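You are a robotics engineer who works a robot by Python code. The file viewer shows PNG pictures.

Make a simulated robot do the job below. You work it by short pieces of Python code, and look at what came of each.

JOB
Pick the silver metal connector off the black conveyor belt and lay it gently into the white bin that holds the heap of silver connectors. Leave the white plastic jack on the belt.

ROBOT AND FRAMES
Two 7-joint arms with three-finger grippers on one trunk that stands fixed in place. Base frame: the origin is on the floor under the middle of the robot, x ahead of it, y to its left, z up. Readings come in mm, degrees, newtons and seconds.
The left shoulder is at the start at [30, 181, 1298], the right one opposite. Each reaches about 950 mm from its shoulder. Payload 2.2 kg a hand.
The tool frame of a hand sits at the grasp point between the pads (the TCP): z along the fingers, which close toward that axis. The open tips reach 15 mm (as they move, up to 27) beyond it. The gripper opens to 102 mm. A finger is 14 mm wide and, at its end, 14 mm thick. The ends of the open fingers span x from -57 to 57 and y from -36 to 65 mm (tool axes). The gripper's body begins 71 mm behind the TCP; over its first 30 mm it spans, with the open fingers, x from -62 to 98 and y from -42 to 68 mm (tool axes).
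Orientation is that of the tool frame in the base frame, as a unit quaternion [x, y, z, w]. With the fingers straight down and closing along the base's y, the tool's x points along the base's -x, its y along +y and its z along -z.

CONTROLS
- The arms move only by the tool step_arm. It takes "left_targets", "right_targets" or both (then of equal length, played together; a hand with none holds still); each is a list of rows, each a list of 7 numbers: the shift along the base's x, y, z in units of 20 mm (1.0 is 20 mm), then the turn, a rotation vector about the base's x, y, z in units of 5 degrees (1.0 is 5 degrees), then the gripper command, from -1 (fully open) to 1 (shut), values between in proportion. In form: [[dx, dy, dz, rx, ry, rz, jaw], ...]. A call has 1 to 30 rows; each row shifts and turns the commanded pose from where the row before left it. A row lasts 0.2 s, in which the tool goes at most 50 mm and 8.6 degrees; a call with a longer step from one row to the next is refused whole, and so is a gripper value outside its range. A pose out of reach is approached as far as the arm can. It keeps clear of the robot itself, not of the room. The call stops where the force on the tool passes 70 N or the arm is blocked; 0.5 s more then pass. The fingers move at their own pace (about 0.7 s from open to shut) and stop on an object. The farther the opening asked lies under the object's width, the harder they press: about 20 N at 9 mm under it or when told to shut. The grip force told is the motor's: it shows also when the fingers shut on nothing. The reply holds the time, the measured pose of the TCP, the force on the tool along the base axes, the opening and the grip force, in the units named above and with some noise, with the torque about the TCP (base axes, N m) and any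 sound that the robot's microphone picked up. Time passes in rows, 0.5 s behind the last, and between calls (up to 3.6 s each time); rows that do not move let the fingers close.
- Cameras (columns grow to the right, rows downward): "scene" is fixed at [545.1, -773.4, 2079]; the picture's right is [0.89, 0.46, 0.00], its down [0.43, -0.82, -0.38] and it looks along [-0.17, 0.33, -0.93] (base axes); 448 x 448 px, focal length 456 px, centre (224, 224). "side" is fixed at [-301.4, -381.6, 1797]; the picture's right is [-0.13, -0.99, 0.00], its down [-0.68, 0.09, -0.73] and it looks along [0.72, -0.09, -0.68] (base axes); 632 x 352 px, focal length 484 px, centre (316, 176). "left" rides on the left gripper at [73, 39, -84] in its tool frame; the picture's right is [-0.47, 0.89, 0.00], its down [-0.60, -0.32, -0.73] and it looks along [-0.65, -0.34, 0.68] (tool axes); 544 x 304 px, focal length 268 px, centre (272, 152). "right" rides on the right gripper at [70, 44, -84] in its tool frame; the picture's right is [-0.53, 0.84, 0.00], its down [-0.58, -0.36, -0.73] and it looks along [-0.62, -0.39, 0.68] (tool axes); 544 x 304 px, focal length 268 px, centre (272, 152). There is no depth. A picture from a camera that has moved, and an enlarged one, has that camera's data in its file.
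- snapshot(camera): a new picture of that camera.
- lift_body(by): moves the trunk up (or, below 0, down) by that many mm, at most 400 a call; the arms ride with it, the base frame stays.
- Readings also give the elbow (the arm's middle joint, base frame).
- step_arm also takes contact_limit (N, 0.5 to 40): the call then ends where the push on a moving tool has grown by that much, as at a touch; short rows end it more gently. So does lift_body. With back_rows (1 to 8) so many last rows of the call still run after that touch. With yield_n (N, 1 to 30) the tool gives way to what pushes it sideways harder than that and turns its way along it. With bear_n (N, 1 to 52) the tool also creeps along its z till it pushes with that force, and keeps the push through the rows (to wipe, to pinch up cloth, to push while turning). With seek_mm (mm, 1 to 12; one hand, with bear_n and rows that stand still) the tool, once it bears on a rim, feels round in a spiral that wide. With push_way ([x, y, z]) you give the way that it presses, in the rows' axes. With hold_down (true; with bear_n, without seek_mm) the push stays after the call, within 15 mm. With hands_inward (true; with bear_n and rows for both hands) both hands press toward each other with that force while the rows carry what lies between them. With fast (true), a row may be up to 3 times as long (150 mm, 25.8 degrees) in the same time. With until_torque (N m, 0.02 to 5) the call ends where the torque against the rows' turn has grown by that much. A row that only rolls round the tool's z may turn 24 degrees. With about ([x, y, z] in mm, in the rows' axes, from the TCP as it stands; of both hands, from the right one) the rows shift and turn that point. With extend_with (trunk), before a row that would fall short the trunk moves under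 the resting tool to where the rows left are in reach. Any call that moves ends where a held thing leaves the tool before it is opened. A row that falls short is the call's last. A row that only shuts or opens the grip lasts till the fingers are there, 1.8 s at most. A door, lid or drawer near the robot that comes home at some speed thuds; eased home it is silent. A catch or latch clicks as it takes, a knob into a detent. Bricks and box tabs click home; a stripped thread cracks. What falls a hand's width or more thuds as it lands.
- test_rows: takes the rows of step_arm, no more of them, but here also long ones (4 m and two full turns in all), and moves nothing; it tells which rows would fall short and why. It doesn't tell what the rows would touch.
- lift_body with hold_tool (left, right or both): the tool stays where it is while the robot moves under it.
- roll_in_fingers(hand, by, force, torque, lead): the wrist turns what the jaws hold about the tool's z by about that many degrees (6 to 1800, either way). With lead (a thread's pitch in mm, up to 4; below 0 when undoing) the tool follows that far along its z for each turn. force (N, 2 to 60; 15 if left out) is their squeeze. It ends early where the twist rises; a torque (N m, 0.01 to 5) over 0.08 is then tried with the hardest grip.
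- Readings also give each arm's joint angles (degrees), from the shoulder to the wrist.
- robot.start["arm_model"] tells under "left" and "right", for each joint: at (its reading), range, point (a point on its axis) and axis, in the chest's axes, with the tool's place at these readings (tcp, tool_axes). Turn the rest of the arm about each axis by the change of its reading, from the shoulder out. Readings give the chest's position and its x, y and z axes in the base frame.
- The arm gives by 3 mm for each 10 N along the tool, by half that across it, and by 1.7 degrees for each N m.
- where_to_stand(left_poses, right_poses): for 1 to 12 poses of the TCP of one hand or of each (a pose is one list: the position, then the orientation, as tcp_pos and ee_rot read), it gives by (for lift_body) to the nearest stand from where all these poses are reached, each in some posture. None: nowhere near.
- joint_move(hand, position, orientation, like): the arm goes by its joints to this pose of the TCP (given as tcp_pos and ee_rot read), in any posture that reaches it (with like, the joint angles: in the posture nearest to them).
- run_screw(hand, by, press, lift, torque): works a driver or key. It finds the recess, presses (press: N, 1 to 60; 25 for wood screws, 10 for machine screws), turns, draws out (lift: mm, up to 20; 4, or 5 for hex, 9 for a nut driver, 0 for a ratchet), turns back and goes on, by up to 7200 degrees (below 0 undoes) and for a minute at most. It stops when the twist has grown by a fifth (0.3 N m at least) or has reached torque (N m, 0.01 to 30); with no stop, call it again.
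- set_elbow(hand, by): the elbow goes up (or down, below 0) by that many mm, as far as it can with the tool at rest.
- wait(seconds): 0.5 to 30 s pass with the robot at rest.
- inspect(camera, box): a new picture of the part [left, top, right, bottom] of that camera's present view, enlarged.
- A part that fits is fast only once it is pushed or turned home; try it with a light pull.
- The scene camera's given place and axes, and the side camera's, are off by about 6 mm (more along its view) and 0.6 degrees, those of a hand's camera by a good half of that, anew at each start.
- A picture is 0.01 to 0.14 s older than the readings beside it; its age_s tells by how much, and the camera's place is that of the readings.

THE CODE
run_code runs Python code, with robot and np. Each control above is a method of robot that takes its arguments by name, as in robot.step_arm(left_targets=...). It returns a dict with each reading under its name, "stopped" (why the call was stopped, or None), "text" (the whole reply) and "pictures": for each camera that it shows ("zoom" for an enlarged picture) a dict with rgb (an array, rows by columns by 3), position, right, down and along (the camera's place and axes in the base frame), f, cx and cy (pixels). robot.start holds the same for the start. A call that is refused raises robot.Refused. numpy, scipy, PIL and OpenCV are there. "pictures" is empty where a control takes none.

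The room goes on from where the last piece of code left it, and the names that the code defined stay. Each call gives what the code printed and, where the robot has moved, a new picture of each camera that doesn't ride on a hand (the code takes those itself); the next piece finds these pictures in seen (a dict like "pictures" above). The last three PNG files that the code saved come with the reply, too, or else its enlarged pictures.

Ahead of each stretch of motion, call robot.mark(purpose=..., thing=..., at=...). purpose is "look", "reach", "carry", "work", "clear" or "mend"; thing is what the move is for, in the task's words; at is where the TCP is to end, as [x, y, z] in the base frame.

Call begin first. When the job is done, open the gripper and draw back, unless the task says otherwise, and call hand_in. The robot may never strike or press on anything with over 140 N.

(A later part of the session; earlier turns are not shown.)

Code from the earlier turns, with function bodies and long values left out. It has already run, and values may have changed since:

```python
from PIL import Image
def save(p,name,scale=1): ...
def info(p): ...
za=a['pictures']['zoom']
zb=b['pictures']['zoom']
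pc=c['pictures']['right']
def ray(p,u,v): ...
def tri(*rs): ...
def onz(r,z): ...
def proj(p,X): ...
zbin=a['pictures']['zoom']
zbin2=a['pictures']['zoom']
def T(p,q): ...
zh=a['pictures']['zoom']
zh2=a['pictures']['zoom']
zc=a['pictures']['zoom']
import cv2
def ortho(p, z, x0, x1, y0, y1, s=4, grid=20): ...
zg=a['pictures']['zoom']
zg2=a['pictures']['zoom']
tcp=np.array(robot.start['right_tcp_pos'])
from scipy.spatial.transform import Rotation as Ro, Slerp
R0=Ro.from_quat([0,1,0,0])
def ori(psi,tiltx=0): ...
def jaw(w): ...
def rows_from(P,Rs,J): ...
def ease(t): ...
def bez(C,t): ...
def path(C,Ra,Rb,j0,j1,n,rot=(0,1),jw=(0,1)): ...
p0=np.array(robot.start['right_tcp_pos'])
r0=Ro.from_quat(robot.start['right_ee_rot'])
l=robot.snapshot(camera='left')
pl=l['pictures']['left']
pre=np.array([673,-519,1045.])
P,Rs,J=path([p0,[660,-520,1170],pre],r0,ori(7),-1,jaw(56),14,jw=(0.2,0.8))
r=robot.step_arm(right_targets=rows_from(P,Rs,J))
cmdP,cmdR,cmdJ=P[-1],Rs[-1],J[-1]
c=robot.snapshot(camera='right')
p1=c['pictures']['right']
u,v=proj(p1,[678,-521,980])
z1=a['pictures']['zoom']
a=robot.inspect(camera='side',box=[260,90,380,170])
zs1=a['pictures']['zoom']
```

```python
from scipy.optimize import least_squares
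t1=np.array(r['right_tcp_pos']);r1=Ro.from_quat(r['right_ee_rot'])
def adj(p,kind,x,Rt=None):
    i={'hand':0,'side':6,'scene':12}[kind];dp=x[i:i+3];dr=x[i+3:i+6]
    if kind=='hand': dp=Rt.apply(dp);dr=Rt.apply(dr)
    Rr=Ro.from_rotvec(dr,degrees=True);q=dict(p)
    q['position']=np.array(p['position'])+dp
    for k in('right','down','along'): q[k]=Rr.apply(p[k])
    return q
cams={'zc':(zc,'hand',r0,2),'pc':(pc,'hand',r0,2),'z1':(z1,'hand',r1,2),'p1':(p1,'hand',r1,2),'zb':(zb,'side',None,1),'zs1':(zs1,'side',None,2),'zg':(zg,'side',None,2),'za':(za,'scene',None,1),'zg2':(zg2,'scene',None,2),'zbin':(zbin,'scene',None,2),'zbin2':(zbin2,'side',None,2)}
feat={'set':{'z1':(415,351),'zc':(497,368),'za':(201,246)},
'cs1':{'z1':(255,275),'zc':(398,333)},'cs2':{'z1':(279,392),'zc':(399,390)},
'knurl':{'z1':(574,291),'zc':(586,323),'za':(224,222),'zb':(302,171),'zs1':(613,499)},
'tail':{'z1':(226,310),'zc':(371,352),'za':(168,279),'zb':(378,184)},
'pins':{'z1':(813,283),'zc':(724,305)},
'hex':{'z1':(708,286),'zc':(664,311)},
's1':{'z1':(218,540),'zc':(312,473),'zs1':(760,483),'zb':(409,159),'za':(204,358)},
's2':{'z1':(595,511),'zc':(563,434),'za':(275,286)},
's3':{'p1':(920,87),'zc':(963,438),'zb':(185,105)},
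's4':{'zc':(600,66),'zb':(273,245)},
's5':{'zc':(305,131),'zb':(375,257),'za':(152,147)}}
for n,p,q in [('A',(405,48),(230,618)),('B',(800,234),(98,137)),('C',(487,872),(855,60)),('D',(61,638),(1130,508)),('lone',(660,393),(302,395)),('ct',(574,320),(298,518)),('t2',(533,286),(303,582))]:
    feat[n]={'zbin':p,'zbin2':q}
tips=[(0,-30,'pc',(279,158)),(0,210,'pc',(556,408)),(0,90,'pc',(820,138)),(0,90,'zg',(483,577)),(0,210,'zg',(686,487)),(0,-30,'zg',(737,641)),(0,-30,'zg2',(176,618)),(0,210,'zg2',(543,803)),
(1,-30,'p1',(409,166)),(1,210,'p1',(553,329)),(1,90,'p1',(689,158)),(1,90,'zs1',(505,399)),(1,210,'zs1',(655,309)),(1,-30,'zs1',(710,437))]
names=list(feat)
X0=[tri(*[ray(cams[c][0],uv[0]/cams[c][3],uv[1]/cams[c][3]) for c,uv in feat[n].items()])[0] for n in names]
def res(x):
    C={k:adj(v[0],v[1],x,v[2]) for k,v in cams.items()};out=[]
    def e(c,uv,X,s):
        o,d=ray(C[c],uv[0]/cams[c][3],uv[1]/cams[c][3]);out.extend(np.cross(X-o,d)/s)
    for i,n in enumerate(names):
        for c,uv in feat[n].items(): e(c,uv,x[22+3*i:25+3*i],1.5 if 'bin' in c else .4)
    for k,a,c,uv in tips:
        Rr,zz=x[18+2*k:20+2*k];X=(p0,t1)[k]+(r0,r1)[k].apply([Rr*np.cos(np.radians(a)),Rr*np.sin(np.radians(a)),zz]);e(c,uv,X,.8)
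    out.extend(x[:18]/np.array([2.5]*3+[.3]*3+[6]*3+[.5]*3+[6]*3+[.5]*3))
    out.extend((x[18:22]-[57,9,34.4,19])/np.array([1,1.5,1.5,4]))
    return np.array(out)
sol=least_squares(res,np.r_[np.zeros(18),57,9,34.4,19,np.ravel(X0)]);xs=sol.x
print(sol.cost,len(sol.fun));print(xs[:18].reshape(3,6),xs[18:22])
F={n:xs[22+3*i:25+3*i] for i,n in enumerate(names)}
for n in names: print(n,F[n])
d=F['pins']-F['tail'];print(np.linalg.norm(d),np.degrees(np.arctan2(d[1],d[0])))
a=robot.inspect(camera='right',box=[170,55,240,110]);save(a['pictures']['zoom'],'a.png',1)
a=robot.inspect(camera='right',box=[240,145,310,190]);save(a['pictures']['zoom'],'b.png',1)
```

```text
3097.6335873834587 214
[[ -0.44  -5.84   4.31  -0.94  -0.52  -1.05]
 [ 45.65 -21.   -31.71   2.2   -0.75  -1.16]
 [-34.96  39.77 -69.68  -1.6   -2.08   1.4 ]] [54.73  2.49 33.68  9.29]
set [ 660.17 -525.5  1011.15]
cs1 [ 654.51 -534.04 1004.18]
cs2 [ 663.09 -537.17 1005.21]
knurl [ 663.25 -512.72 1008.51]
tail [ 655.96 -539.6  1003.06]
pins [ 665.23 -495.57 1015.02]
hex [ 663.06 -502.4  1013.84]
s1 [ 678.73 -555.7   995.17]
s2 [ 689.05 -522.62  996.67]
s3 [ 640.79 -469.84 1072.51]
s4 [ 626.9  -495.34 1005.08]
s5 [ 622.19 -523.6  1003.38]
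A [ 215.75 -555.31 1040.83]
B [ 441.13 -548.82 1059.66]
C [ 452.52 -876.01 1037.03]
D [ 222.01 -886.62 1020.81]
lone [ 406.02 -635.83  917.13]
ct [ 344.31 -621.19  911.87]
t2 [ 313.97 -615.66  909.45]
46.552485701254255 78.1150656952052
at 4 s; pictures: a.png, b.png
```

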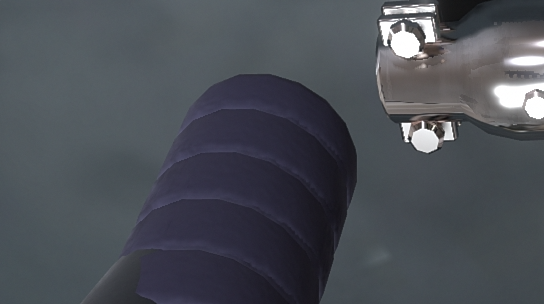

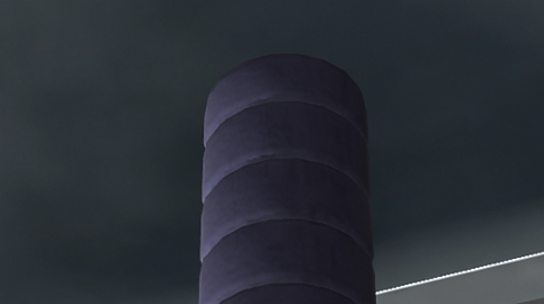

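```python
feat['s3']={'zc':(963,438),'zb':(185,105)}
X0=[tri(*[ray(cams[c][0],uv[0]/cams[c][3],uv[1]/cams[c][3]) for c,uv in feat[n].items()]) for n in names]
for n,x in zip(names,X0): print(n,x)
X0=[x[0] for x in X0]
sol=least_squares(res,np.r_[np.zeros(18),57,9,34.4,19,np.ravel(X0)],loss='soft_l1');xs=sol.x
print(sol.cost,len(sol.fun),np.abs(sol.fun).max());print(xs[:18].reshape(3,6),xs[18:22])
F={n:xs[22+3*i:25+3*i] for i,n in enumerate(names)}
for n in names: print(n,F[n])
d=F['pins']-F['tail'];print(np.linalg.norm(d),np.degrees(np.arctan2(d[1],d[0])))
for n in names[:9]: print('hand only',n,tri(*[ray(cams[c][0],feat[n][c][0]/2,feat[n][c][1]/2) for c in('z1','zc')]))
```

```text
set (array([ 669.58, -527.44,  999.27]), [2.2, 2.1, 3.4])
cs1 (array([ 659.43, -539.06,  993.39]), [1.3, 1.3])
cs2 (array([ 669.81, -543.06,  992.83]), [1.2, 1.2])
knurl (array([ 677.4 , -512.54,  981.25]), [5.3, 6.5, 3.9, 4.3, 4.2])
tail (array([ 665.19, -542.09,  984.05]), [3.5, 4.9, 4.7, 5.9])
pins (array([ 675.13, -497.6 ,  999.87]), [0.8, 0.8])
hex (array([ 672.83, -505.21,  998.29]), [0.8, 0.8])
s1 (array([ 689.65, -559.33,  973.75]), [5.0, 6.5, 4.9, 4.8, 3.9])
s2 (array([ 701.31, -524.99,  982.42]), [2.6, 2.2, 3.8])
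s3 (array([ 793.28, -471.73,  924.29]), [0.1, 0.1])
s4 (array([ 671.44, -499.17,  942.25]), [2.4, 2.4])
s5 (array([ 631.74, -523.13,  982.17]), [16.6, 14.7, 28.9])
A (array([ 187.58, -551.01, 1041.34]), [1.3, 1.3])
B (array([ 434.59, -545.13, 1044.69]), [1.9, 1.9])
C (array([ 442.93, -893.72, 1041.73]), [2.7, 2.7])
D (array([ 196.02, -901.05, 1037.  ]), [2.9, 2.9])
lone (array([ 389.74, -639.25,  907.64]), [2.6, 2.6])
ct (array([ 322.89, -623.18,  905.25]), [1.1, 1.1])
t2 (array([ 290.09, -617.06,  904.7 ]), [1.6, 1.6])
136.53285021883062 211 97.0555500376338
[[-0.82 -0.72  3.57 -0.13  0.59  0.04]
 [ 4.07  1.3  -4.39 -0.43 -0.07 -0.18]
 [-0.44  3.18  4.41 -0.58  0.25 -0.21]] [58.02  7.83 35.68 20.33]
set [ 669.18 -530.07  989.38]
cs1 [ 660.29 -540.6   983.51]
cs2 [ 670.71 -544.6   983.15]
knurl [ 673.88 -516.79  982.08]
tail [ 663.33 -545.73  980.9 ]
pins [ 681.12 -498.53  983.3 ]
hex [ 677.38 -506.42  983.54]
s1 [ 687.53 -563.64  972.52]
s2 [ 700.95 -527.58  972.57]
s3 [ 737.31 -474.78  970.38]
s4 [ 642.1  -500.74  970.72]
s5 [ 631.66 -540.39  969.1 ]
A [ 185.14 -556.13 1048.4 ]
B [ 431.17 -551.25 1049.8 ]
C [ 438.8  -898.18 1048.93]
D [ 192.8  -904.16 1045.75]
lone [ 385.98 -645.84  915.29]
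ct [ 319.43 -629.57  913.45]
t2 [ 286.83 -623.39  913.04]
50.50281989774005 69.34882427857939
hand only set (array([ 667.76, -528.48,  999.89]), [1.3, 1.3])
hand only cs1 (array([ 659.43, -539.06,  993.39]), [1.3, 1.3])
hand only cs2 (array([ 669.81, -543.06,  992.83]), [1.2, 1.2])
hand only knurl (array([ 669.38, -515.23,  997.43]), [1.0, 1.0])
hand only tail (array([ 662.15, -543.91,  991.2 ]), [1.5, 1.5])
hand only pins (array([ 675.13, -497.6 ,  999.87]), [0.8, 0.8])
hand only hex (array([ 672.83, -505.21,  998.29]), [0.8, 0.8])
hand only s1 (array([ 687.92, -562.56,  980.62]), [1.4, 1.4])
hand only s2 (array([ 698.03, -525.97,  984.75]), [1.3, 1.3])
at 4 s; pictures: none, as the robot has not moved
```

```python
del feat['s5']['za']
sol=least_squares(res,xs,loss='soft_l1');xs=sol.x
F={n:xs[22+3*i:25+3*i] for i,n in enumerate(names)}
print(sol.cost,np.abs(sol.fun).max(),xs[:22]);print({n:F[n] for n in('tail','pins','s1','s2','s3','s4','s5')})
ax=F['pins']-F['tail'];ax/=np.linalg.norm(ax);mid=F['tail']+23*ax
g=mid-4.5*np.array([ax[1],-ax[0],0]);g[2]=1000.5;print(mid,g)
assert np.linalg.norm(g[:2]-[667.2,-522.6])<2 and abs(F['s1'][2]-972.5)<1.5
robot.mark(purpose='reach',thing='silver metal connector',at=[float(v) for v in g])
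P,Rs,J=path([t1,[g[0],g[1],1028],g],ori(7),ori(12),cmdJ,cmdJ,8,rot=(0,.7))
r=robot.step_arm(right_targets=rows_from(P,Rs,J),contact_limit=4);print(r['text'])
t2=np.array(r['right_tcp_pos']);r2=Ro.from_quat(r['right_ee_rot'])
c=robot.snapshot(camera='right');p2=c['pictures']['right'];save(p2,'a.png',2)
a=robot.inspect(camera='right',box=[172,60,372,180]);z2=a['pictures']['zoom'];save(z2,'b.png',2)
a=robot.inspect(camera='side',box=[270,110,370,170]);zs2=a['pictures']['zoom'];save(zs2,'c.png',2)
for n in('tail','pins','knurl','set','s1','s2'): print(n,np.array(proj(adj(z2,'hand',xs,r2),F[n]))*2)
```

```text
15.712132915017394 2.0809386730446313 [-1.   -0.65  3.67 -0.09  0.62  0.03  5.37  1.58 -4.49 -0.42 -0.03 -0.22
 -1.93  2.02  4.68 -0.52  0.19 -0.35 57.95  7.81 35.67 20.42]
{'tail': array([ 663.67, -545.93,  980.36]), 'pins': array([ 681.73, -498.66,  982.27]), 's1': array([ 687.9 , -563.84,  971.99]), 's2': array([ 701.49, -527.74,  971.77]), 's3': array([ 736.72, -474.96,  970.65]), 's4': array([ 641.83, -500.87,  970.84]), 's5': array([ 629.19, -540.41,  971.25])}
[ 671.87 -524.46  981.23] [ 667.67 -522.86 1000.5 ]
time_s: 6.2
left_tcp_pos: [571.0, -23.0, 1341.0]
left_ee_rot: [0.0, 1.0, 0.001, -0.001]
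left_wrist_force: [0.4, -1.1, -0.7]
left_torque: [-0.01, 0.02, 0.01]
left_opening: 100.1
left_grasp_force: 0.1
left_joint angles: [-28.0, 40.6, -2.6, 71.1, -17.9, 81.0, 32.3]
left_elbow: [267.8, 153.9, 1590.9]
right_tcp_pos: [665.8, -523.0, 1002.6]
right_ee_rot: [-0.103, 0.995, 0.0, -0.001]
right_wrist_force: [0.0, 0.5, 0.2]
right_torque: [-0.02, 0.03, 0.0]
right_opening: 54.8
right_grasp_force: 0.0
right_joint angles: [28.4, 73.8, -1.2, 25.9, -18.5, 72.4, -36.0]
right_elbow: [353.6, -371.0, 1304.8]
right joints allow a turn about the tool's z of: [210.0, -130.0]
trunk travel left (down, up): [-382.0, 158.0]
chest position: [5.6, -1.7, 1295.9]
chest axes: [[1.0, 0.0, -0.004], [0.0, 1.0, 0.0018], [0.004, -0.0018, 1.0]]
tail [341.42 317.86]
pins [856.27 334.35]
knurl [654.62 324.8 ]
set [509.4  375.68]
s1 [305.48 460.35]
s2 [631.   460.32]
at 6 s; pictures: scene, side, a.png, b.png, c.png
```

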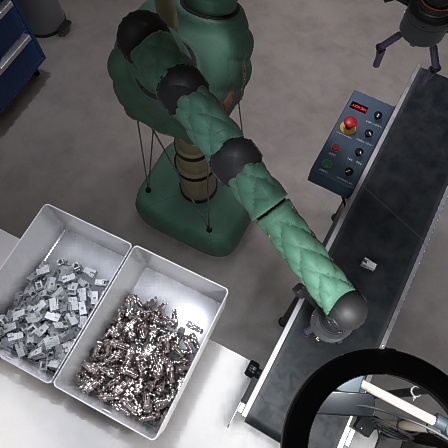

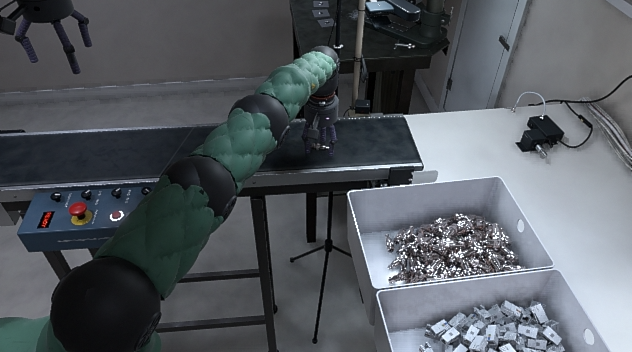

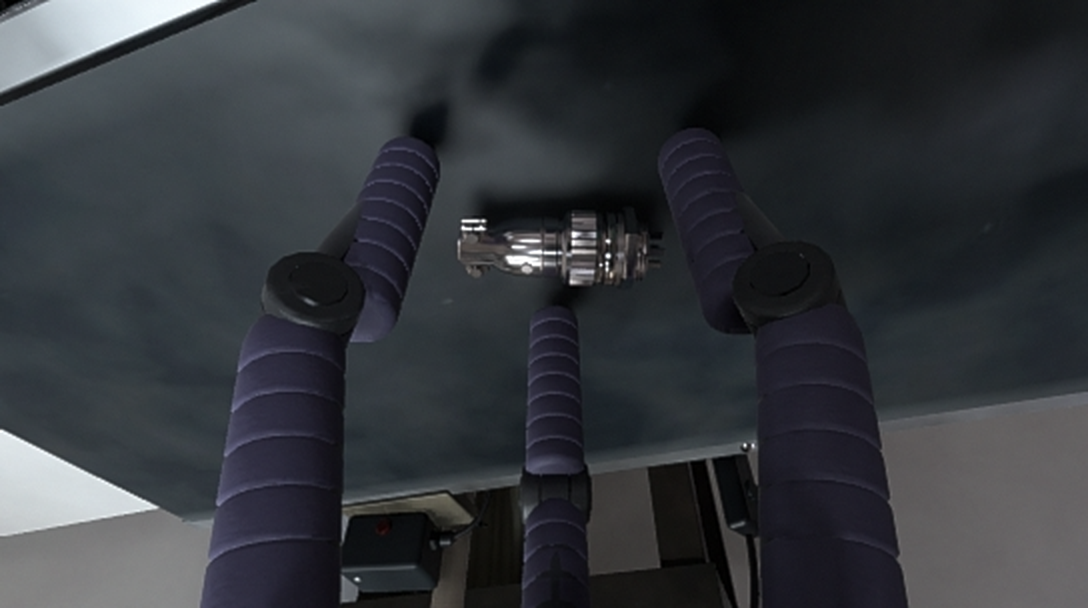

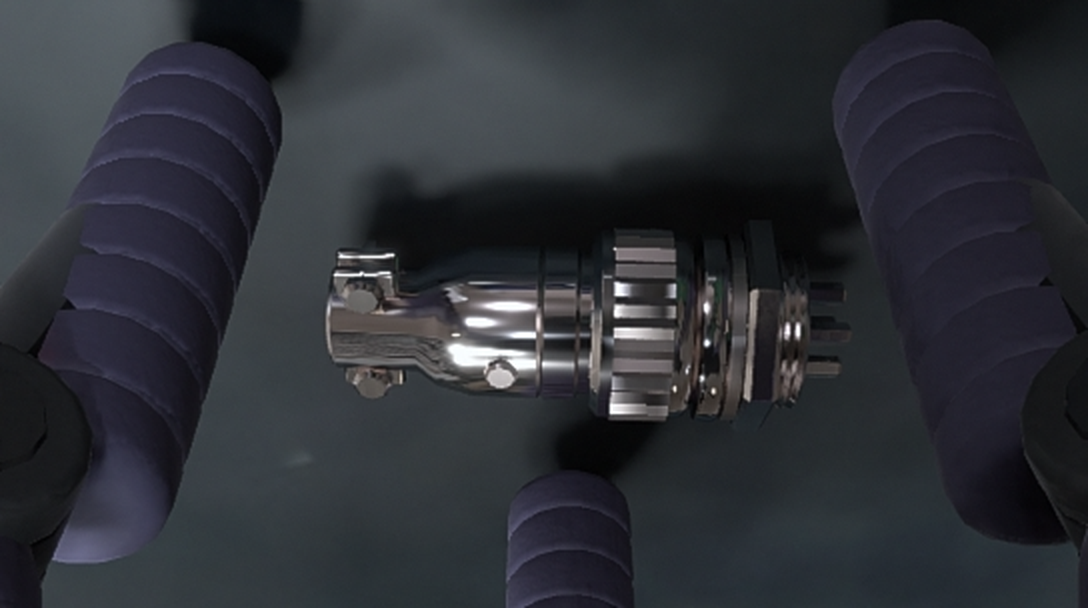

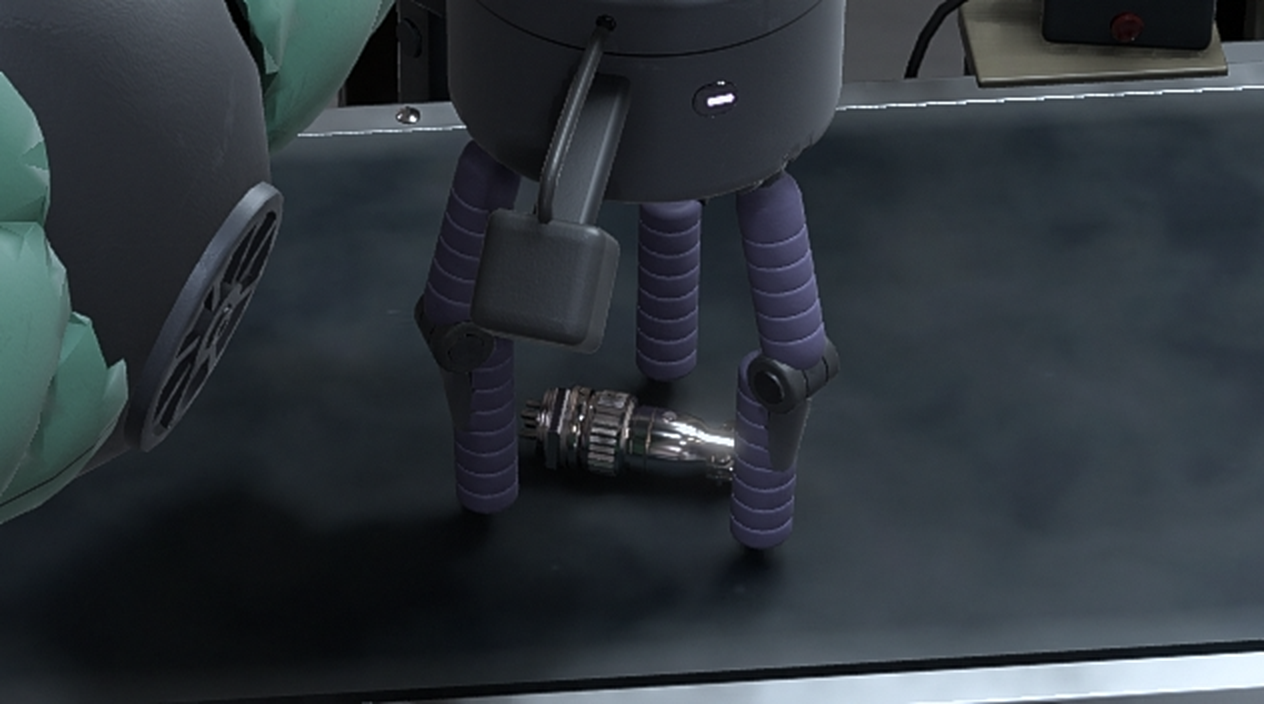

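```python
rows=[[1.0/20,-0.5/20,-1.8/20,0,0,0,jaw(50)],[0.6/20,-0.3/20,-1.0/20,0,0,0,jaw(42)],[0,0,0,0,0,0,jaw(10)],[0,0,0,0,0,0,jaw(10)]]
r=robot.step_arm(right_targets=rows);print(r['text'])
t3=np.array(r['right_tcp_pos']);r3=Ro.from_quat(r['right_ee_rot'])
a=robot.inspect(camera='right',box=[172,60,372,180]);z3=a['pictures']['zoom'];save(z3,'b.png',2)
a=robot.inspect(camera='side',box=[270,110,370,170]);zs3=a['pictures']['zoom'];save(zs3,'c.png',2)
```

```text
time_s: 12.4
left_tcp_pos: [571.0, -23.0, 1341.0]
left_ee_rot: [0.0, 1.0, 0.001, -0.001]
left_wrist_force: [-0.6, 0.2, -1.3]
left_mean force: [-0.02, -0.03, 0.03]
left_torque: [-0.01, -0.02, 0.0]
left_opening: 100.1
left_grasp_force: 0.0
left_joint angles: [-28.0, 40.6, -2.6, 71.1, -17.9, 81.0, 32.3]
left_elbow: [267.8, 153.9, 1590.9]
right_tcp_pos: [666.9, -524.9, 999.3]
right_ee_rot: [-0.103, 0.995, -0.002, -0.001]
right_wrist_force: [0.2, -0.1, 0.2]
right_mean force: [-0.13, 0.1, -0.09]
right_torque: [-0.01, -0.03, 0.01]
right_opening: 26.3
right_grasp_force: 19.8
right_joint angles: [28.4, 75.6, -2.2, 24.3, -18.7, 73.1, -36.2]
right_elbow: [358.8, -367.0, 1295.8]
right joints allow a turn about the tool's z of: [210.0, -130.0]
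trunk travel left (down, up): [-382.0, 158.0]
chest position: [5.6, -1.7, 1295.9]
chest axes: [[1.0, 0.0, -0.004], [0.0, 1.0, 0.0018], [0.004, -0.0018, 1.0]]
at 14 s; pictures: scene, side, b.png, c.png
```

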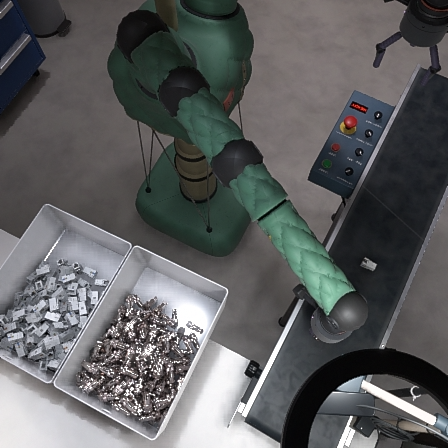

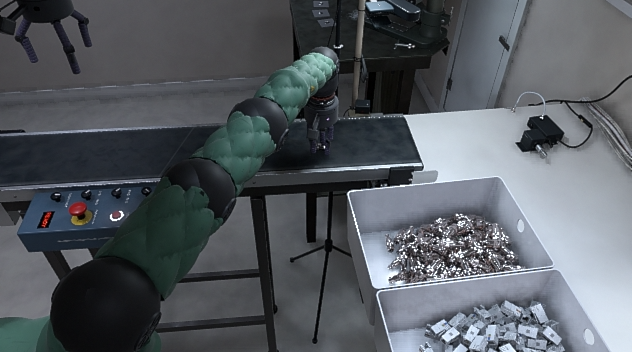

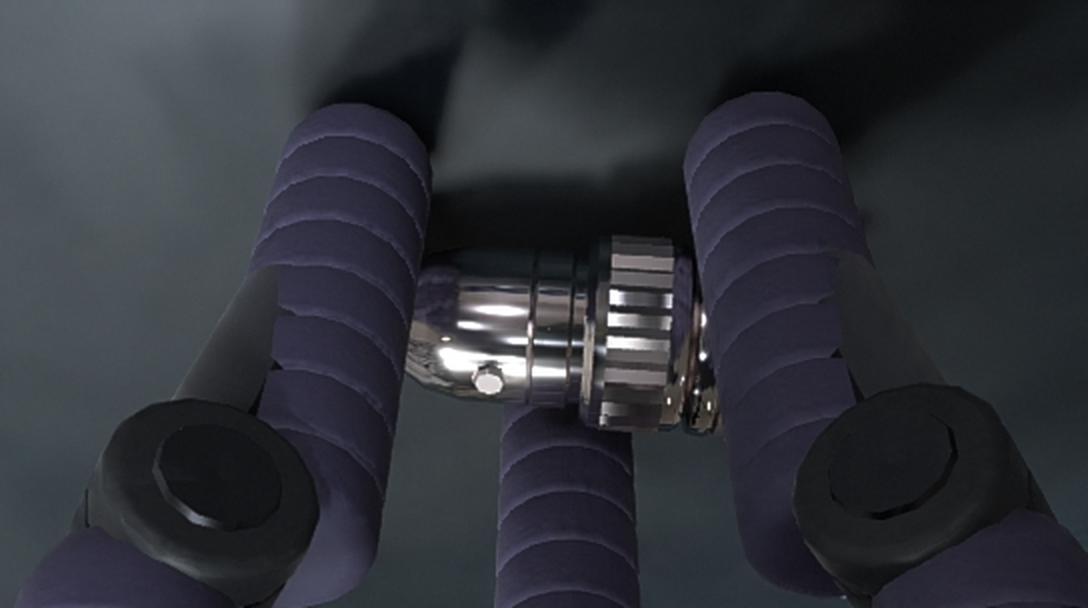

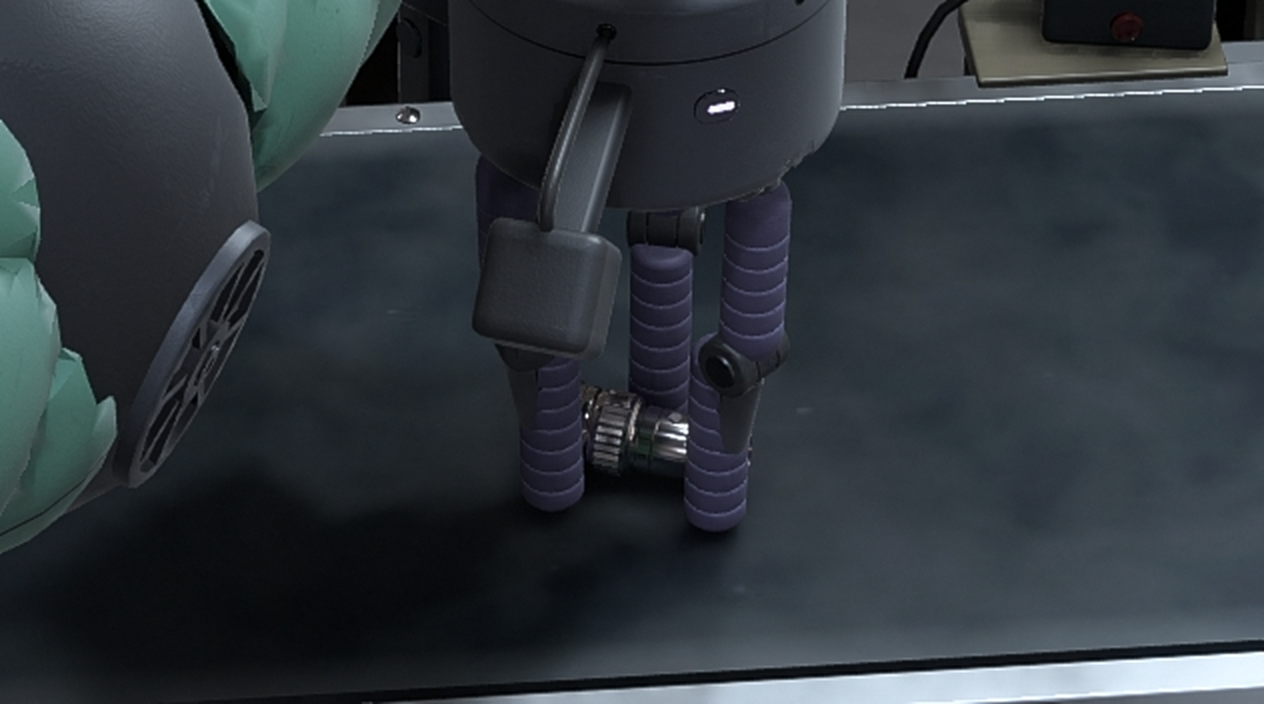

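```python
print({n:F[n] for n in('A','B','C','D','lone','ct','t2')})
Zh=adj(zh,'scene',xs);Zh2=adj(zh2,'side',xs)
for p,q in [((490,520),(415,345)),((350,605),(612,330)),((425,755),(760,215)),((520,742),(560,210)),((650,530),(288,298)),((235,610),(478,448)),((690,418),(160,348))]:
    print(tri(ray(Zh,p[0]/2,p[1]/2),ray(Zh2,q[0]/2,q[1]/2)))
Image.fromarray(ortho(adj(zbin,'scene',xs),912,260,460,-740,-530)).save('a.png')
Rp=ori(119,8);zt=Rp.apply([0,0,1])
place=np.array([361,-610,934.]);over=place-zt*125;print(over)
P,Rs,J=path([t3,t3+[0,0,150],[520,-570,1170],over-zt*125,over],ori(12),Rp,jaw(10),jaw(10),26,rot=(0.12,0.95))
for p,R_ in zip(P,Rs): print(p,(p+R_.apply([70,44,-84])))
rows=rows_from(P,Rs,J);A=np.array(rows);print(np.linalg.norm(A[:,:3],axis=1).max()*20,np.linalg.norm(A[:,3:6],axis=1).max()*5)
print(robot.test_rows(right_targets=rows+[[*map(float,(place-over)/20),0,0,0,jaw(10)]])['text'])
```

```text
{'A': array([ 185.39, -555.63, 1048.84]), 'B': array([ 431.33, -551.1 , 1049.84]), 'C': array([ 438.29, -897.8 , 1049.23]), 'D': array([ 192.49, -903.25, 1046.45]), 'lone': array([ 386.06, -645.53,  915.42]), 'ct': array([ 319.57, -629.18,  913.65]), 't2': array([ 286.98, -622.93,  913.32])}
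(array([ 343.6 , -706.56,  955.6 ]), [0.9, 0.9])
(array([ 321.88, -751.06,  982.19]), [0.5, 0.5])
(array([ 359.36, -791.42,  985.98]), [13.3, 13.3])
(array([ 386.23, -762.29,  956.84]), [0.6, 0.6])
(array([ 387.2 , -684.52,  927.51]), [0.0, 0.0])
(array([ 296.58, -741.26,  956.15]), [30.4, 30.4])
(array([ 380.31, -645.22,  918.71]), [0.1, 0.1])
[ 361.   -627.4  1057.78]
[ 666.9 -524.9  999.3] [ 589.28 -496.42 1083.3 ]
[ 666.89 -524.9  1001.29] [ 589.27 -496.42 1085.29]
[ 666.75 -524.95 1007.04] [ 589.13 -496.46 1091.04]
[ 666.16 -525.13 1016.22] [ 588.54 -496.65 1100.22]
[ 664.59 -525.62 1028.45] [ 586.67 -497.88 1112.41]
[ 661.36 -526.65 1043.22] [ 582.43 -501.47 1127.06]
[ 655.61 -528.52 1059.82] [ 575.22 -507.6  1143.43]
[ 646.57 -531.5  1077.24] [ 564.55 -516.44 1160.53]
[ 633.8  -535.82 1094.27] [ 550.33 -528.04 1177.13]
[ 617.4  -541.47 1109.83] [ 533.03 -542.25 1192.13]
[ 597.95 -548.31 1123.17] [ 513.57 -558.66 1204.8 ]
[ 576.22 -556.11 1134.  ] [ 492.98 -576.72 1214.85]
[ 552.93 -564.6  1142.27] [ 472.18 -595.82 1222.25]
[ 528.71 -573.54 1148.04] [ 451.91 -615.33 1227.08]
[ 504.12 -582.71 1151.36] [ 432.68 -634.62 1229.42]
[ 479.66 -591.88 1152.22] [ 414.83 -653.11 1229.29]
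[ 455.82 -600.79 1150.54] [ 398.6  -670.27 1226.63]
[ 433.15 -609.16 1146.14] [ 384.2  -685.6  1221.32]
[ 412.34 -616.63 1138.79] [ 371.92 -698.67 1213.14]
[ 394.29 -622.74 1128.37] [ 362.25 -709.03 1201.99]
[ 380.07 -627.01 1115.24] [ 355.87 -716.32 1188.24]
[ 370.37 -629.22 1100.68] [ 353.09 -720.52 1173.18]
[ 364.83 -629.71 1086.61] [ 353.22 -722.21 1158.73]
[ 362.2  -629.21 1074.57] [ 354.76 -722.33 1146.43]
[ 361.24 -628.37 1065.46] [ 356.18 -721.76 1137.18]
[ 361.02 -627.67 1059.75] [ 356.47 -721.11 1131.45]
[ 361.   -627.4  1057.78] [ 356.45 -720.84 1129.48]
26.451949599736157 7.435696586998279
every row is in reach
at 17 s; pictures: scene, side, a.png
```

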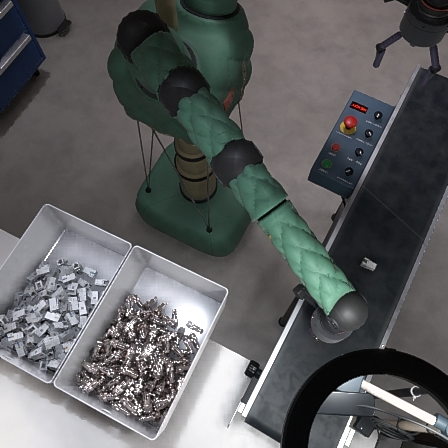

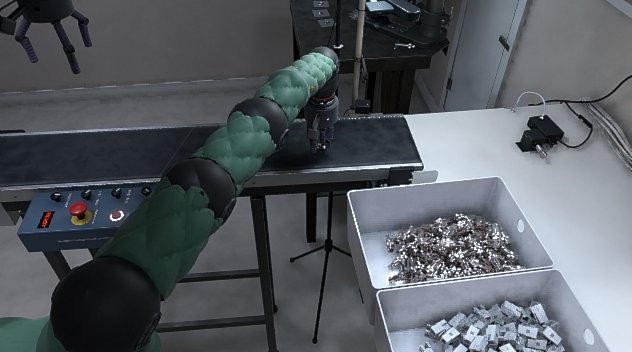

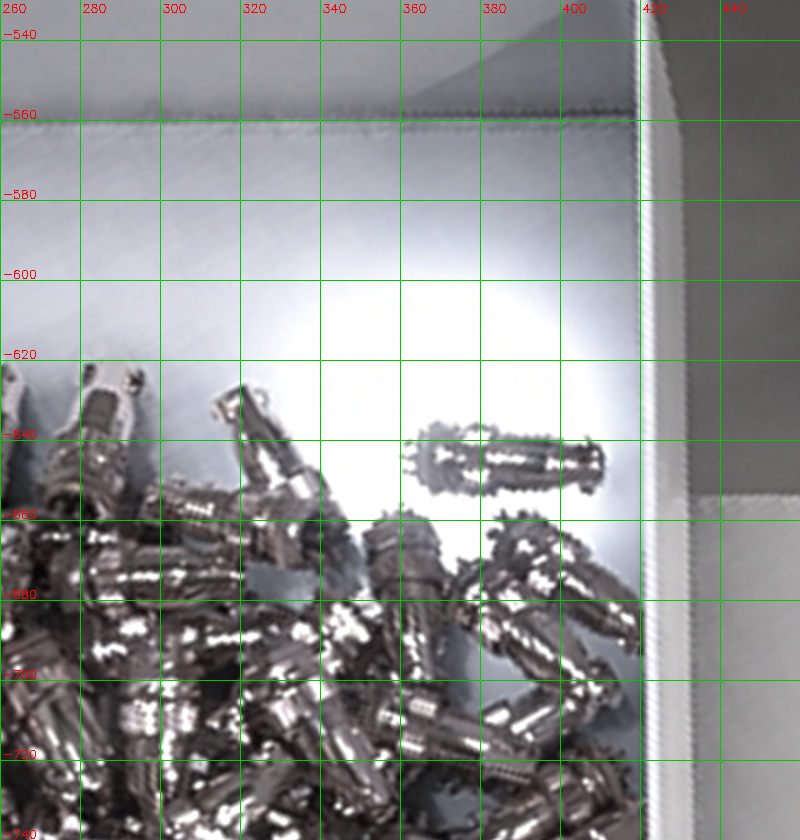

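```python
robot.mark(purpose='carry',thing='silver metal connector',at=[361,-610,935])
r=robot.step_arm(right_targets=rows);print(r['text'])
t4=np.array(r['right_tcp_pos']);r4=Ro.from_quat(r['right_ee_rot']);print((r4*Rp.inv()).as_rotvec(degrees=True))
c=robot.snapshot(camera='right');p4=c['pictures']['right'];save(p4,'a.png',2)
a=robot.inspect(camera='scene',box=[100,220,260,380]);zq=a['pictures']['zoom'];save(zq,'b.png',2)
a=robot.inspect(camera='side',box=[300,120,560,300]);zs4=a['pictures']['zoom'];save(zs4,'c.png',2)
P4=adj(p4,'hand',xs,r4)
for n in('lone','ct','t2','A','B'): print(n,np.array(proj(P4,F[n]))*2)
```

```text
time_s: 24.1
left_tcp_pos: [570.8, -22.9, 1341.0]
left_ee_rot: [0.0, 1.0, 0.001, -0.001]
left_wrist_force: [0.2, -1.0, 0.3]
left_torque: [0.0, 0.0, -0.01]
left_opening: 100.1
left_grasp_force: 0.0
left_joint angles: [-27.8, 40.8, -2.6, 70.8, -17.9, 81.0, 32.1]
left_elbow: [268.2, 154.3, 1593.1]
right_tcp_pos: [357.7, -623.7, 1060.9]
right_ee_rot: [0.859, -0.507, -0.036, -0.06]
right_wrist_force: [0.4, -0.8, 0.7]
right_torque: [-0.03, 0.01, 0.0]
right_opening: 26.3
right_grasp_force: 20.2
right_joint angles: [54.0, 24.9, 16.0, 77.5, -8.8, 52.0, -168.1]
right_elbow: [161.5, -454.3, 1497.7]
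right joints allow a turn about the tool's z of: [340.0, 0.0]
trunk travel left (down, up): [-382.0, 158.0]
chest position: [3.9, -2.9, 1296.1]
chest axes: [[1.0, 0.0, -0.0029], [0.0, 1.0, 0.0022], [0.0029, -0.0022, 1.0]]
[ 0.03  0.07 -0.09]
lone [456.77 -79.49]
ct [647.04 -42.43]
t2 [733.88 -30.24]
A [1099.09  372.21]
B [344.52 403.88]
at 27 s; pictures: scene, side, a.png, b.png, c.png
```

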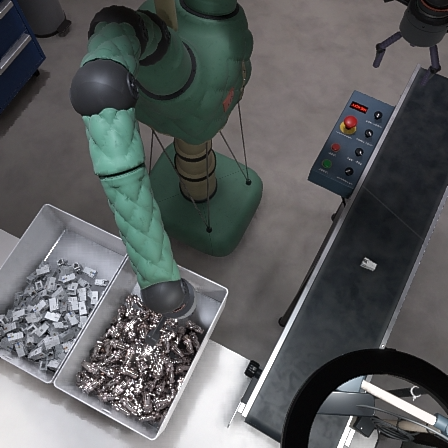

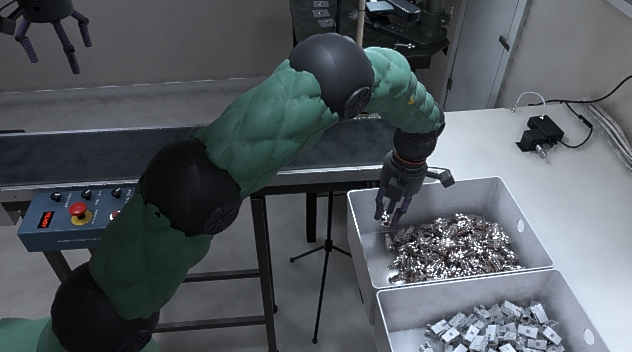

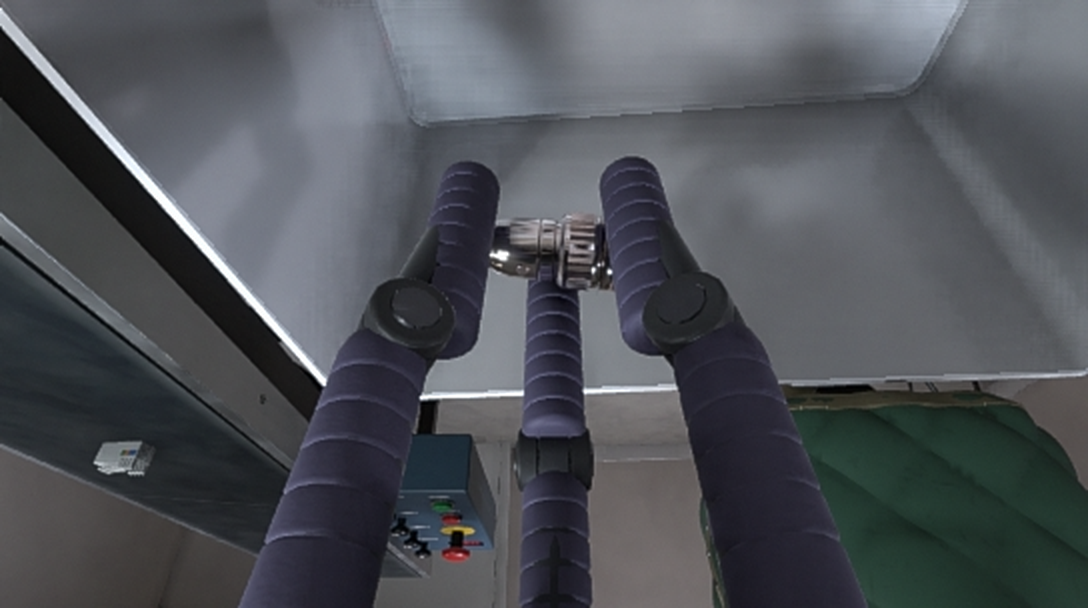

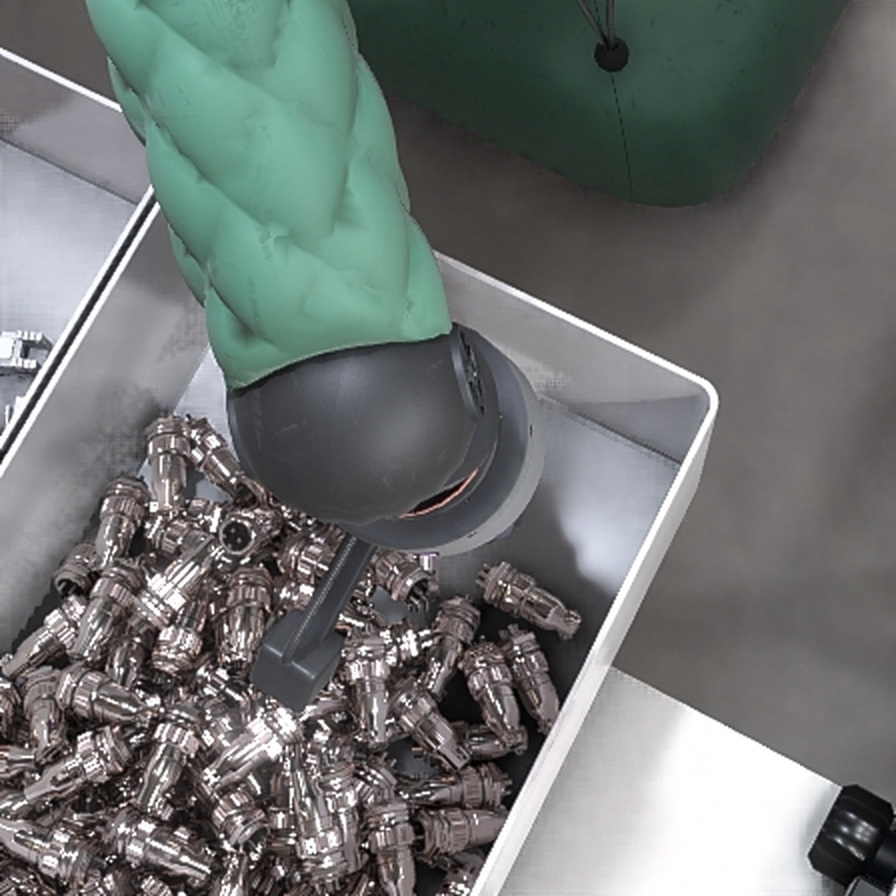

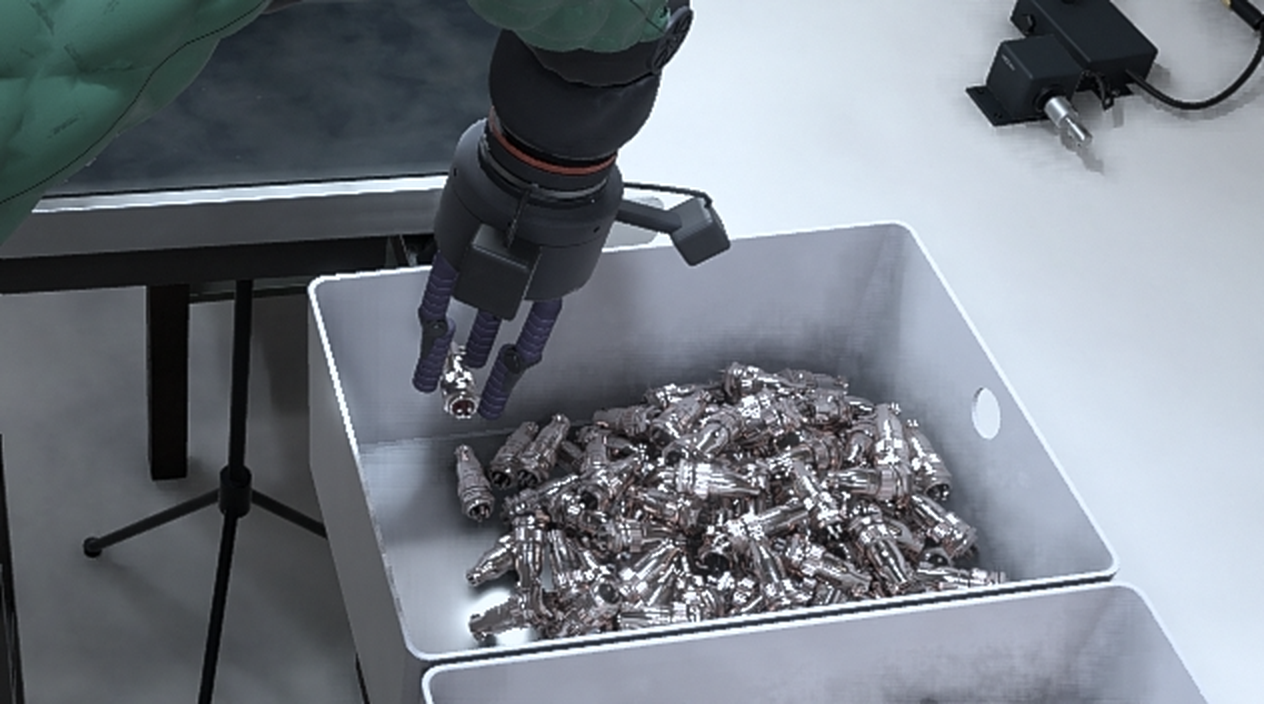

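```python
for uv in[(470,395),(620,388),(900,378),(200,232),(290,345)]: print('rim',onz(ray(P4,uv[0]/2,uv[1]/2),1049))
Zq=adj(zq,'scene',xs)
for z in(900,906,912): print(z,onz(ray(P4,500/2,121/2),z),onz(ray(Zq,620/2,433/2),z))
Rp2=ori(116,8)
low=np.array([360,-612,955.])
P,Rs,J=path([t4,low],Rp,Rp2,jaw(10),jaw(10),8)
rows=rows_from(P,Rs,J)
print(robot.test_rows(right_targets=rows+[[0,0.15,-1.5,0,0,0,jaw(10)]])['text'])
```

```text
rim [ 387.35 -553.33 1049.  ]
rim [ 336.87 -555.16 1049.  ]
rim [ 247.17 -556.19 1049.  ]
rim [ 431.67 -636.65 1049.  ]
rim [ 433.38 -589.32 1049.  ]
900 [ 383.59 -553.88  900.  ] [ 385.07 -556.1   900.  ]
906 [ 382.77 -558.17  906.  ] [ 385.87 -557.19  906.  ]
912 [ 381.96 -562.46  912.  ] [ 386.67 -558.28  912.  ]
every row is in reach
at 30 s; pictures: scene, side
```

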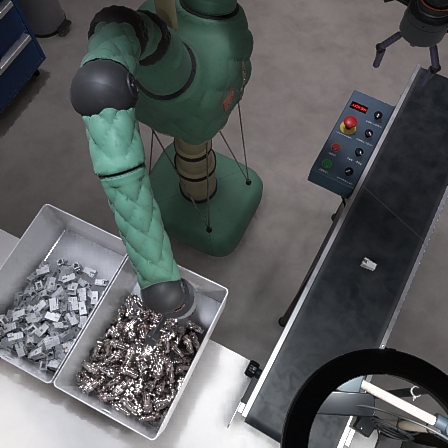

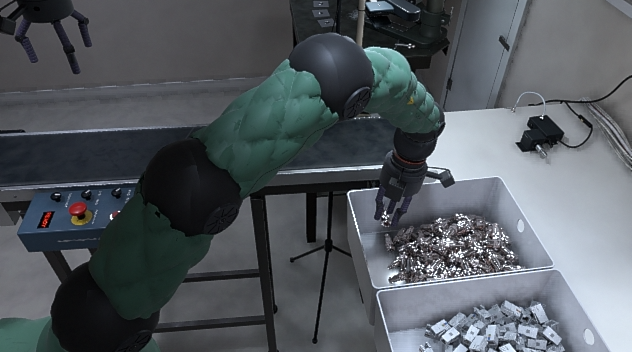

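```python
robot.mark(purpose='carry',thing='silver metal connector',at=[360,-610,933])
r=robot.step_arm(right_targets=rows);print(r['stopped'],r['right_tcp_pos'],r['right_wrist_force'])
if r['stopped'] is None and np.linalg.norm(r['right_wrist_force'])<3:
    t=np.array(r['right_tcp_pos']);D=np.array([360,-610,927.])-t
    w=np.array([4,4,3.5,3,2,1.5,1.5,1.2,1.2,1.2,1.2,1.2,1.2,1.2]);w/=w.sum()
    r=robot.step_arm(right_targets=[[*map(float,D*k/20),0,0,0,jaw(10)] for k in w],contact_limit=2.5)
print(r['text'])
t5=np.array(r['right_tcp_pos']);r5=Ro.from_quat(r['right_ee_rot'])
c=robot.snapshot(camera='right');p5=c['pictures']['right'];save(p5,'a.png',2)
a=robot.inspect(camera='side',box=[335,190,475,290]);zs5=a['pictures']['zoom'];save(zs5,'c.png',2)
```

```text
None [361.0, -612.9, 955.2] [-1.1, 0.4, 1.0]
time_s: 35.6
left_tcp_pos: [570.9, -23.2, 1340.9]
left_ee_rot: [0.001, 1.0, 0.001, -0.001]
left_wrist_force: [-0.1, 0.2, -0.1]
left_torque: [0.0, -0.04, 0.01]
left_opening: 100.1
left_grasp_force: 0.0
left_joint angles: [-27.8, 40.8, -2.6, 70.8, -17.9, 81.0, 32.1]
left_elbow: [268.2, 154.3, 1593.1]
right_tcp_pos: [358.9, -610.4, 932.0]
right_ee_rot: [0.847, -0.528, -0.036, -0.061]
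right_wrist_force: [-0.5, -0.5, -0.3]
right_torque: [0.03, -0.02, 0.0]
right_opening: 26.3
right_grasp_force: 19.9
right_joint angles: [55.7, 36.1, 20.4, 73.2, -9.9, 40.5, -164.9]
right_elbow: [191.0, -484.1, 1426.3]
right joints allow a turn about the tool's z of: [330.0, 0.0]
trunk travel left (down, up): [-382.0, 158.0]
chest position: [4.0, -3.1, 1296.1]
chest axes: [[1.0, 0.0, -0.003], [0.0, 1.0, 0.0023], [0.003, -0.0023, 1.0]]
stopped in row 11 (right hand): the force on the tool changed by as much as was asked; the commanded pose now lies on the row's line, as far along as the tool got
at 38 s; pictures: scene, side, a.png, c.png
```

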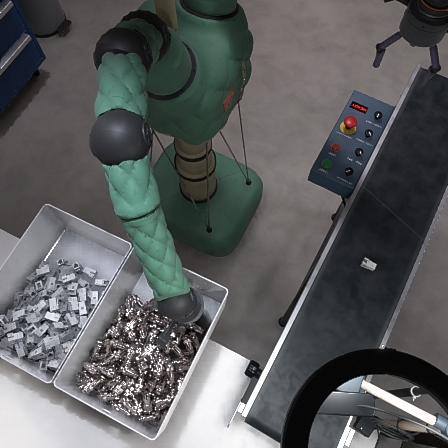

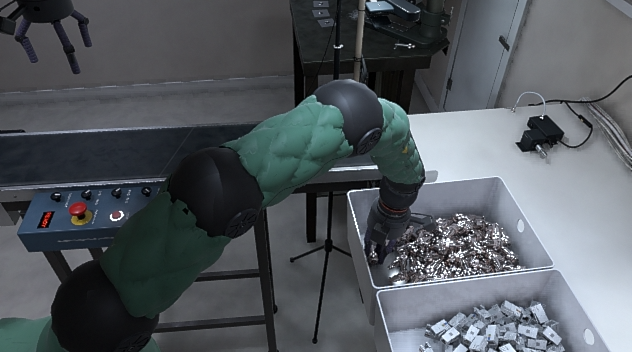

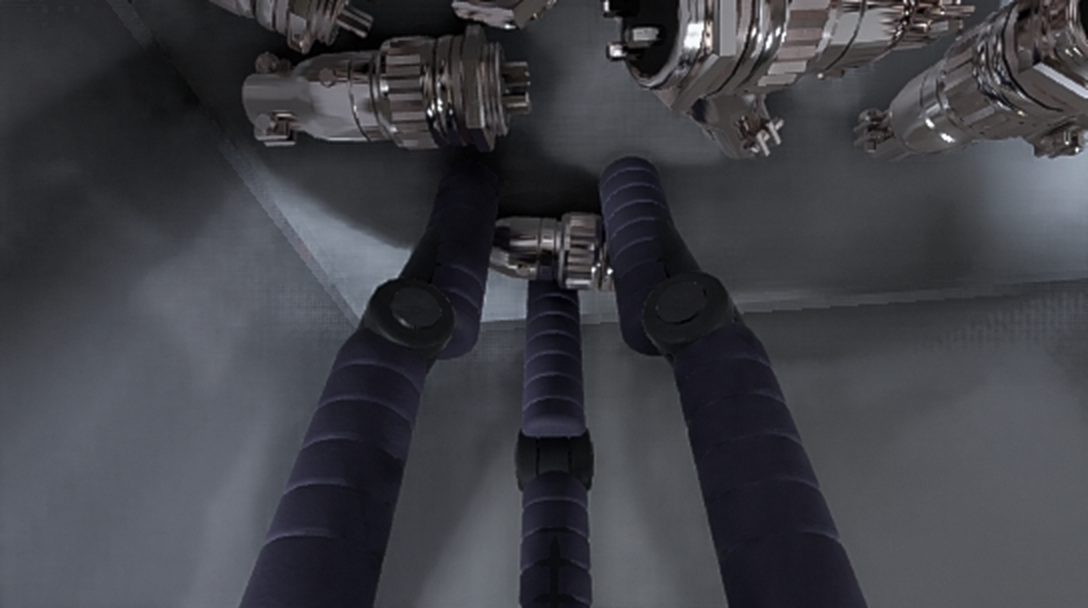

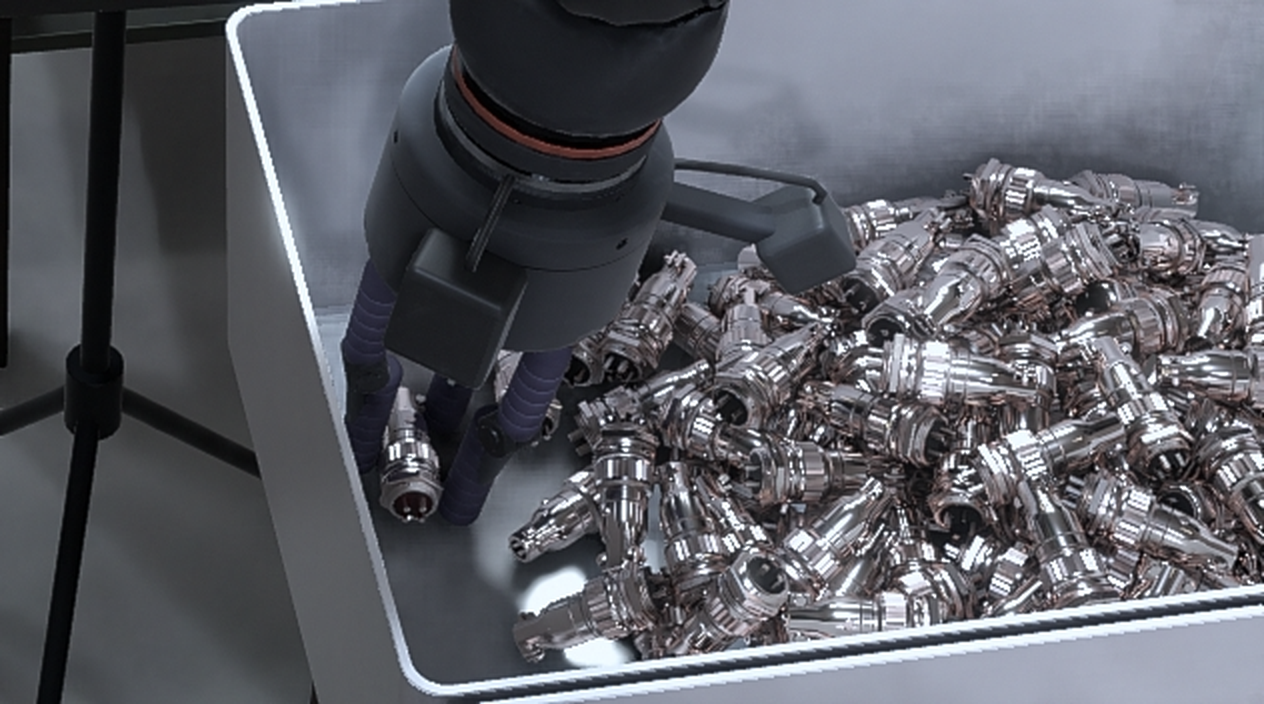

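```python
up=t5-Rp2.apply([0,0,1])*250
robot.mark(purpose='clear',thing='silver metal connector',at=[float(v) for v in up])
P,Rs,J=path([t5,up],Rp2,ori(110,8),jaw(40),-1,14,rot=(.5,1),jw=(0.64,0.9))
rows=[[0,0,0,0,0,0,jaw(40)]]*2+rows_from(P,Rs,J)
tr=robot.test_rows(right_targets=rows)['text'];print(tr)
assert 'every row is in reach' in tr
r=robot.step_arm(right_targets=rows);print(r['text'])
a=robot.inspect(camera='scene',box=[40,235,250,445]);save(a['pictures']['zoom'],'a.png',2)
a=robot.inspect(camera='side',box=[335,165,575,305]);ze=a['pictures']['zoom'];save(ze,'b.png',2)
a=robot.inspect(camera='scene',box=[240,80,448,400]);save(a['pictures']['zoom'],'c.png',2)
```

```text
every row is in reach
time_s: 43.1
left_tcp_pos: [570.9, -23.1, 1341.0]
left_ee_rot: [0.001, 1.0, 0.001, -0.001]
left_wrist_force: [1.3, 0.4, 0.6]
left_torque: [0.0, 0.0, -0.03]
left_opening: 100.1
left_grasp_force: 0.1
left_joint angles: [-27.8, 40.8, -2.6, 70.8, -17.9, 81.1, 32.1]
left_elbow: [268.2, 154.3, 1593.1]
right_tcp_pos: [359.7, -645.0, 1181.0]
right_ee_rot: [0.817, -0.573, -0.04, -0.059]
right_wrist_force: [1.3, 0.2, -0.3]
right_torque: [-0.04, -0.01, -0.06]
right_opening: 100.0
right_grasp_force: 0.0
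right_joint angles: [52.6, 19.7, 10.3, 73.7, -7.5, 66.7, -160.1]
right_elbow: [144.8, -431.3, 1544.8]
right joints allow a turn about the tool's z of: [330.0, -10.0]
trunk travel left (down, up): [-382.0, 158.0]
chest position: [3.8, -3.0, 1296.1]
chest axes: [[1.0, 0.0, -0.0029], [0.0, 1.0, 0.0023], [0.0029, -0.0023, 1.0]]
at 43 s; pictures: scene, side, a.png, b.png, c.png
```

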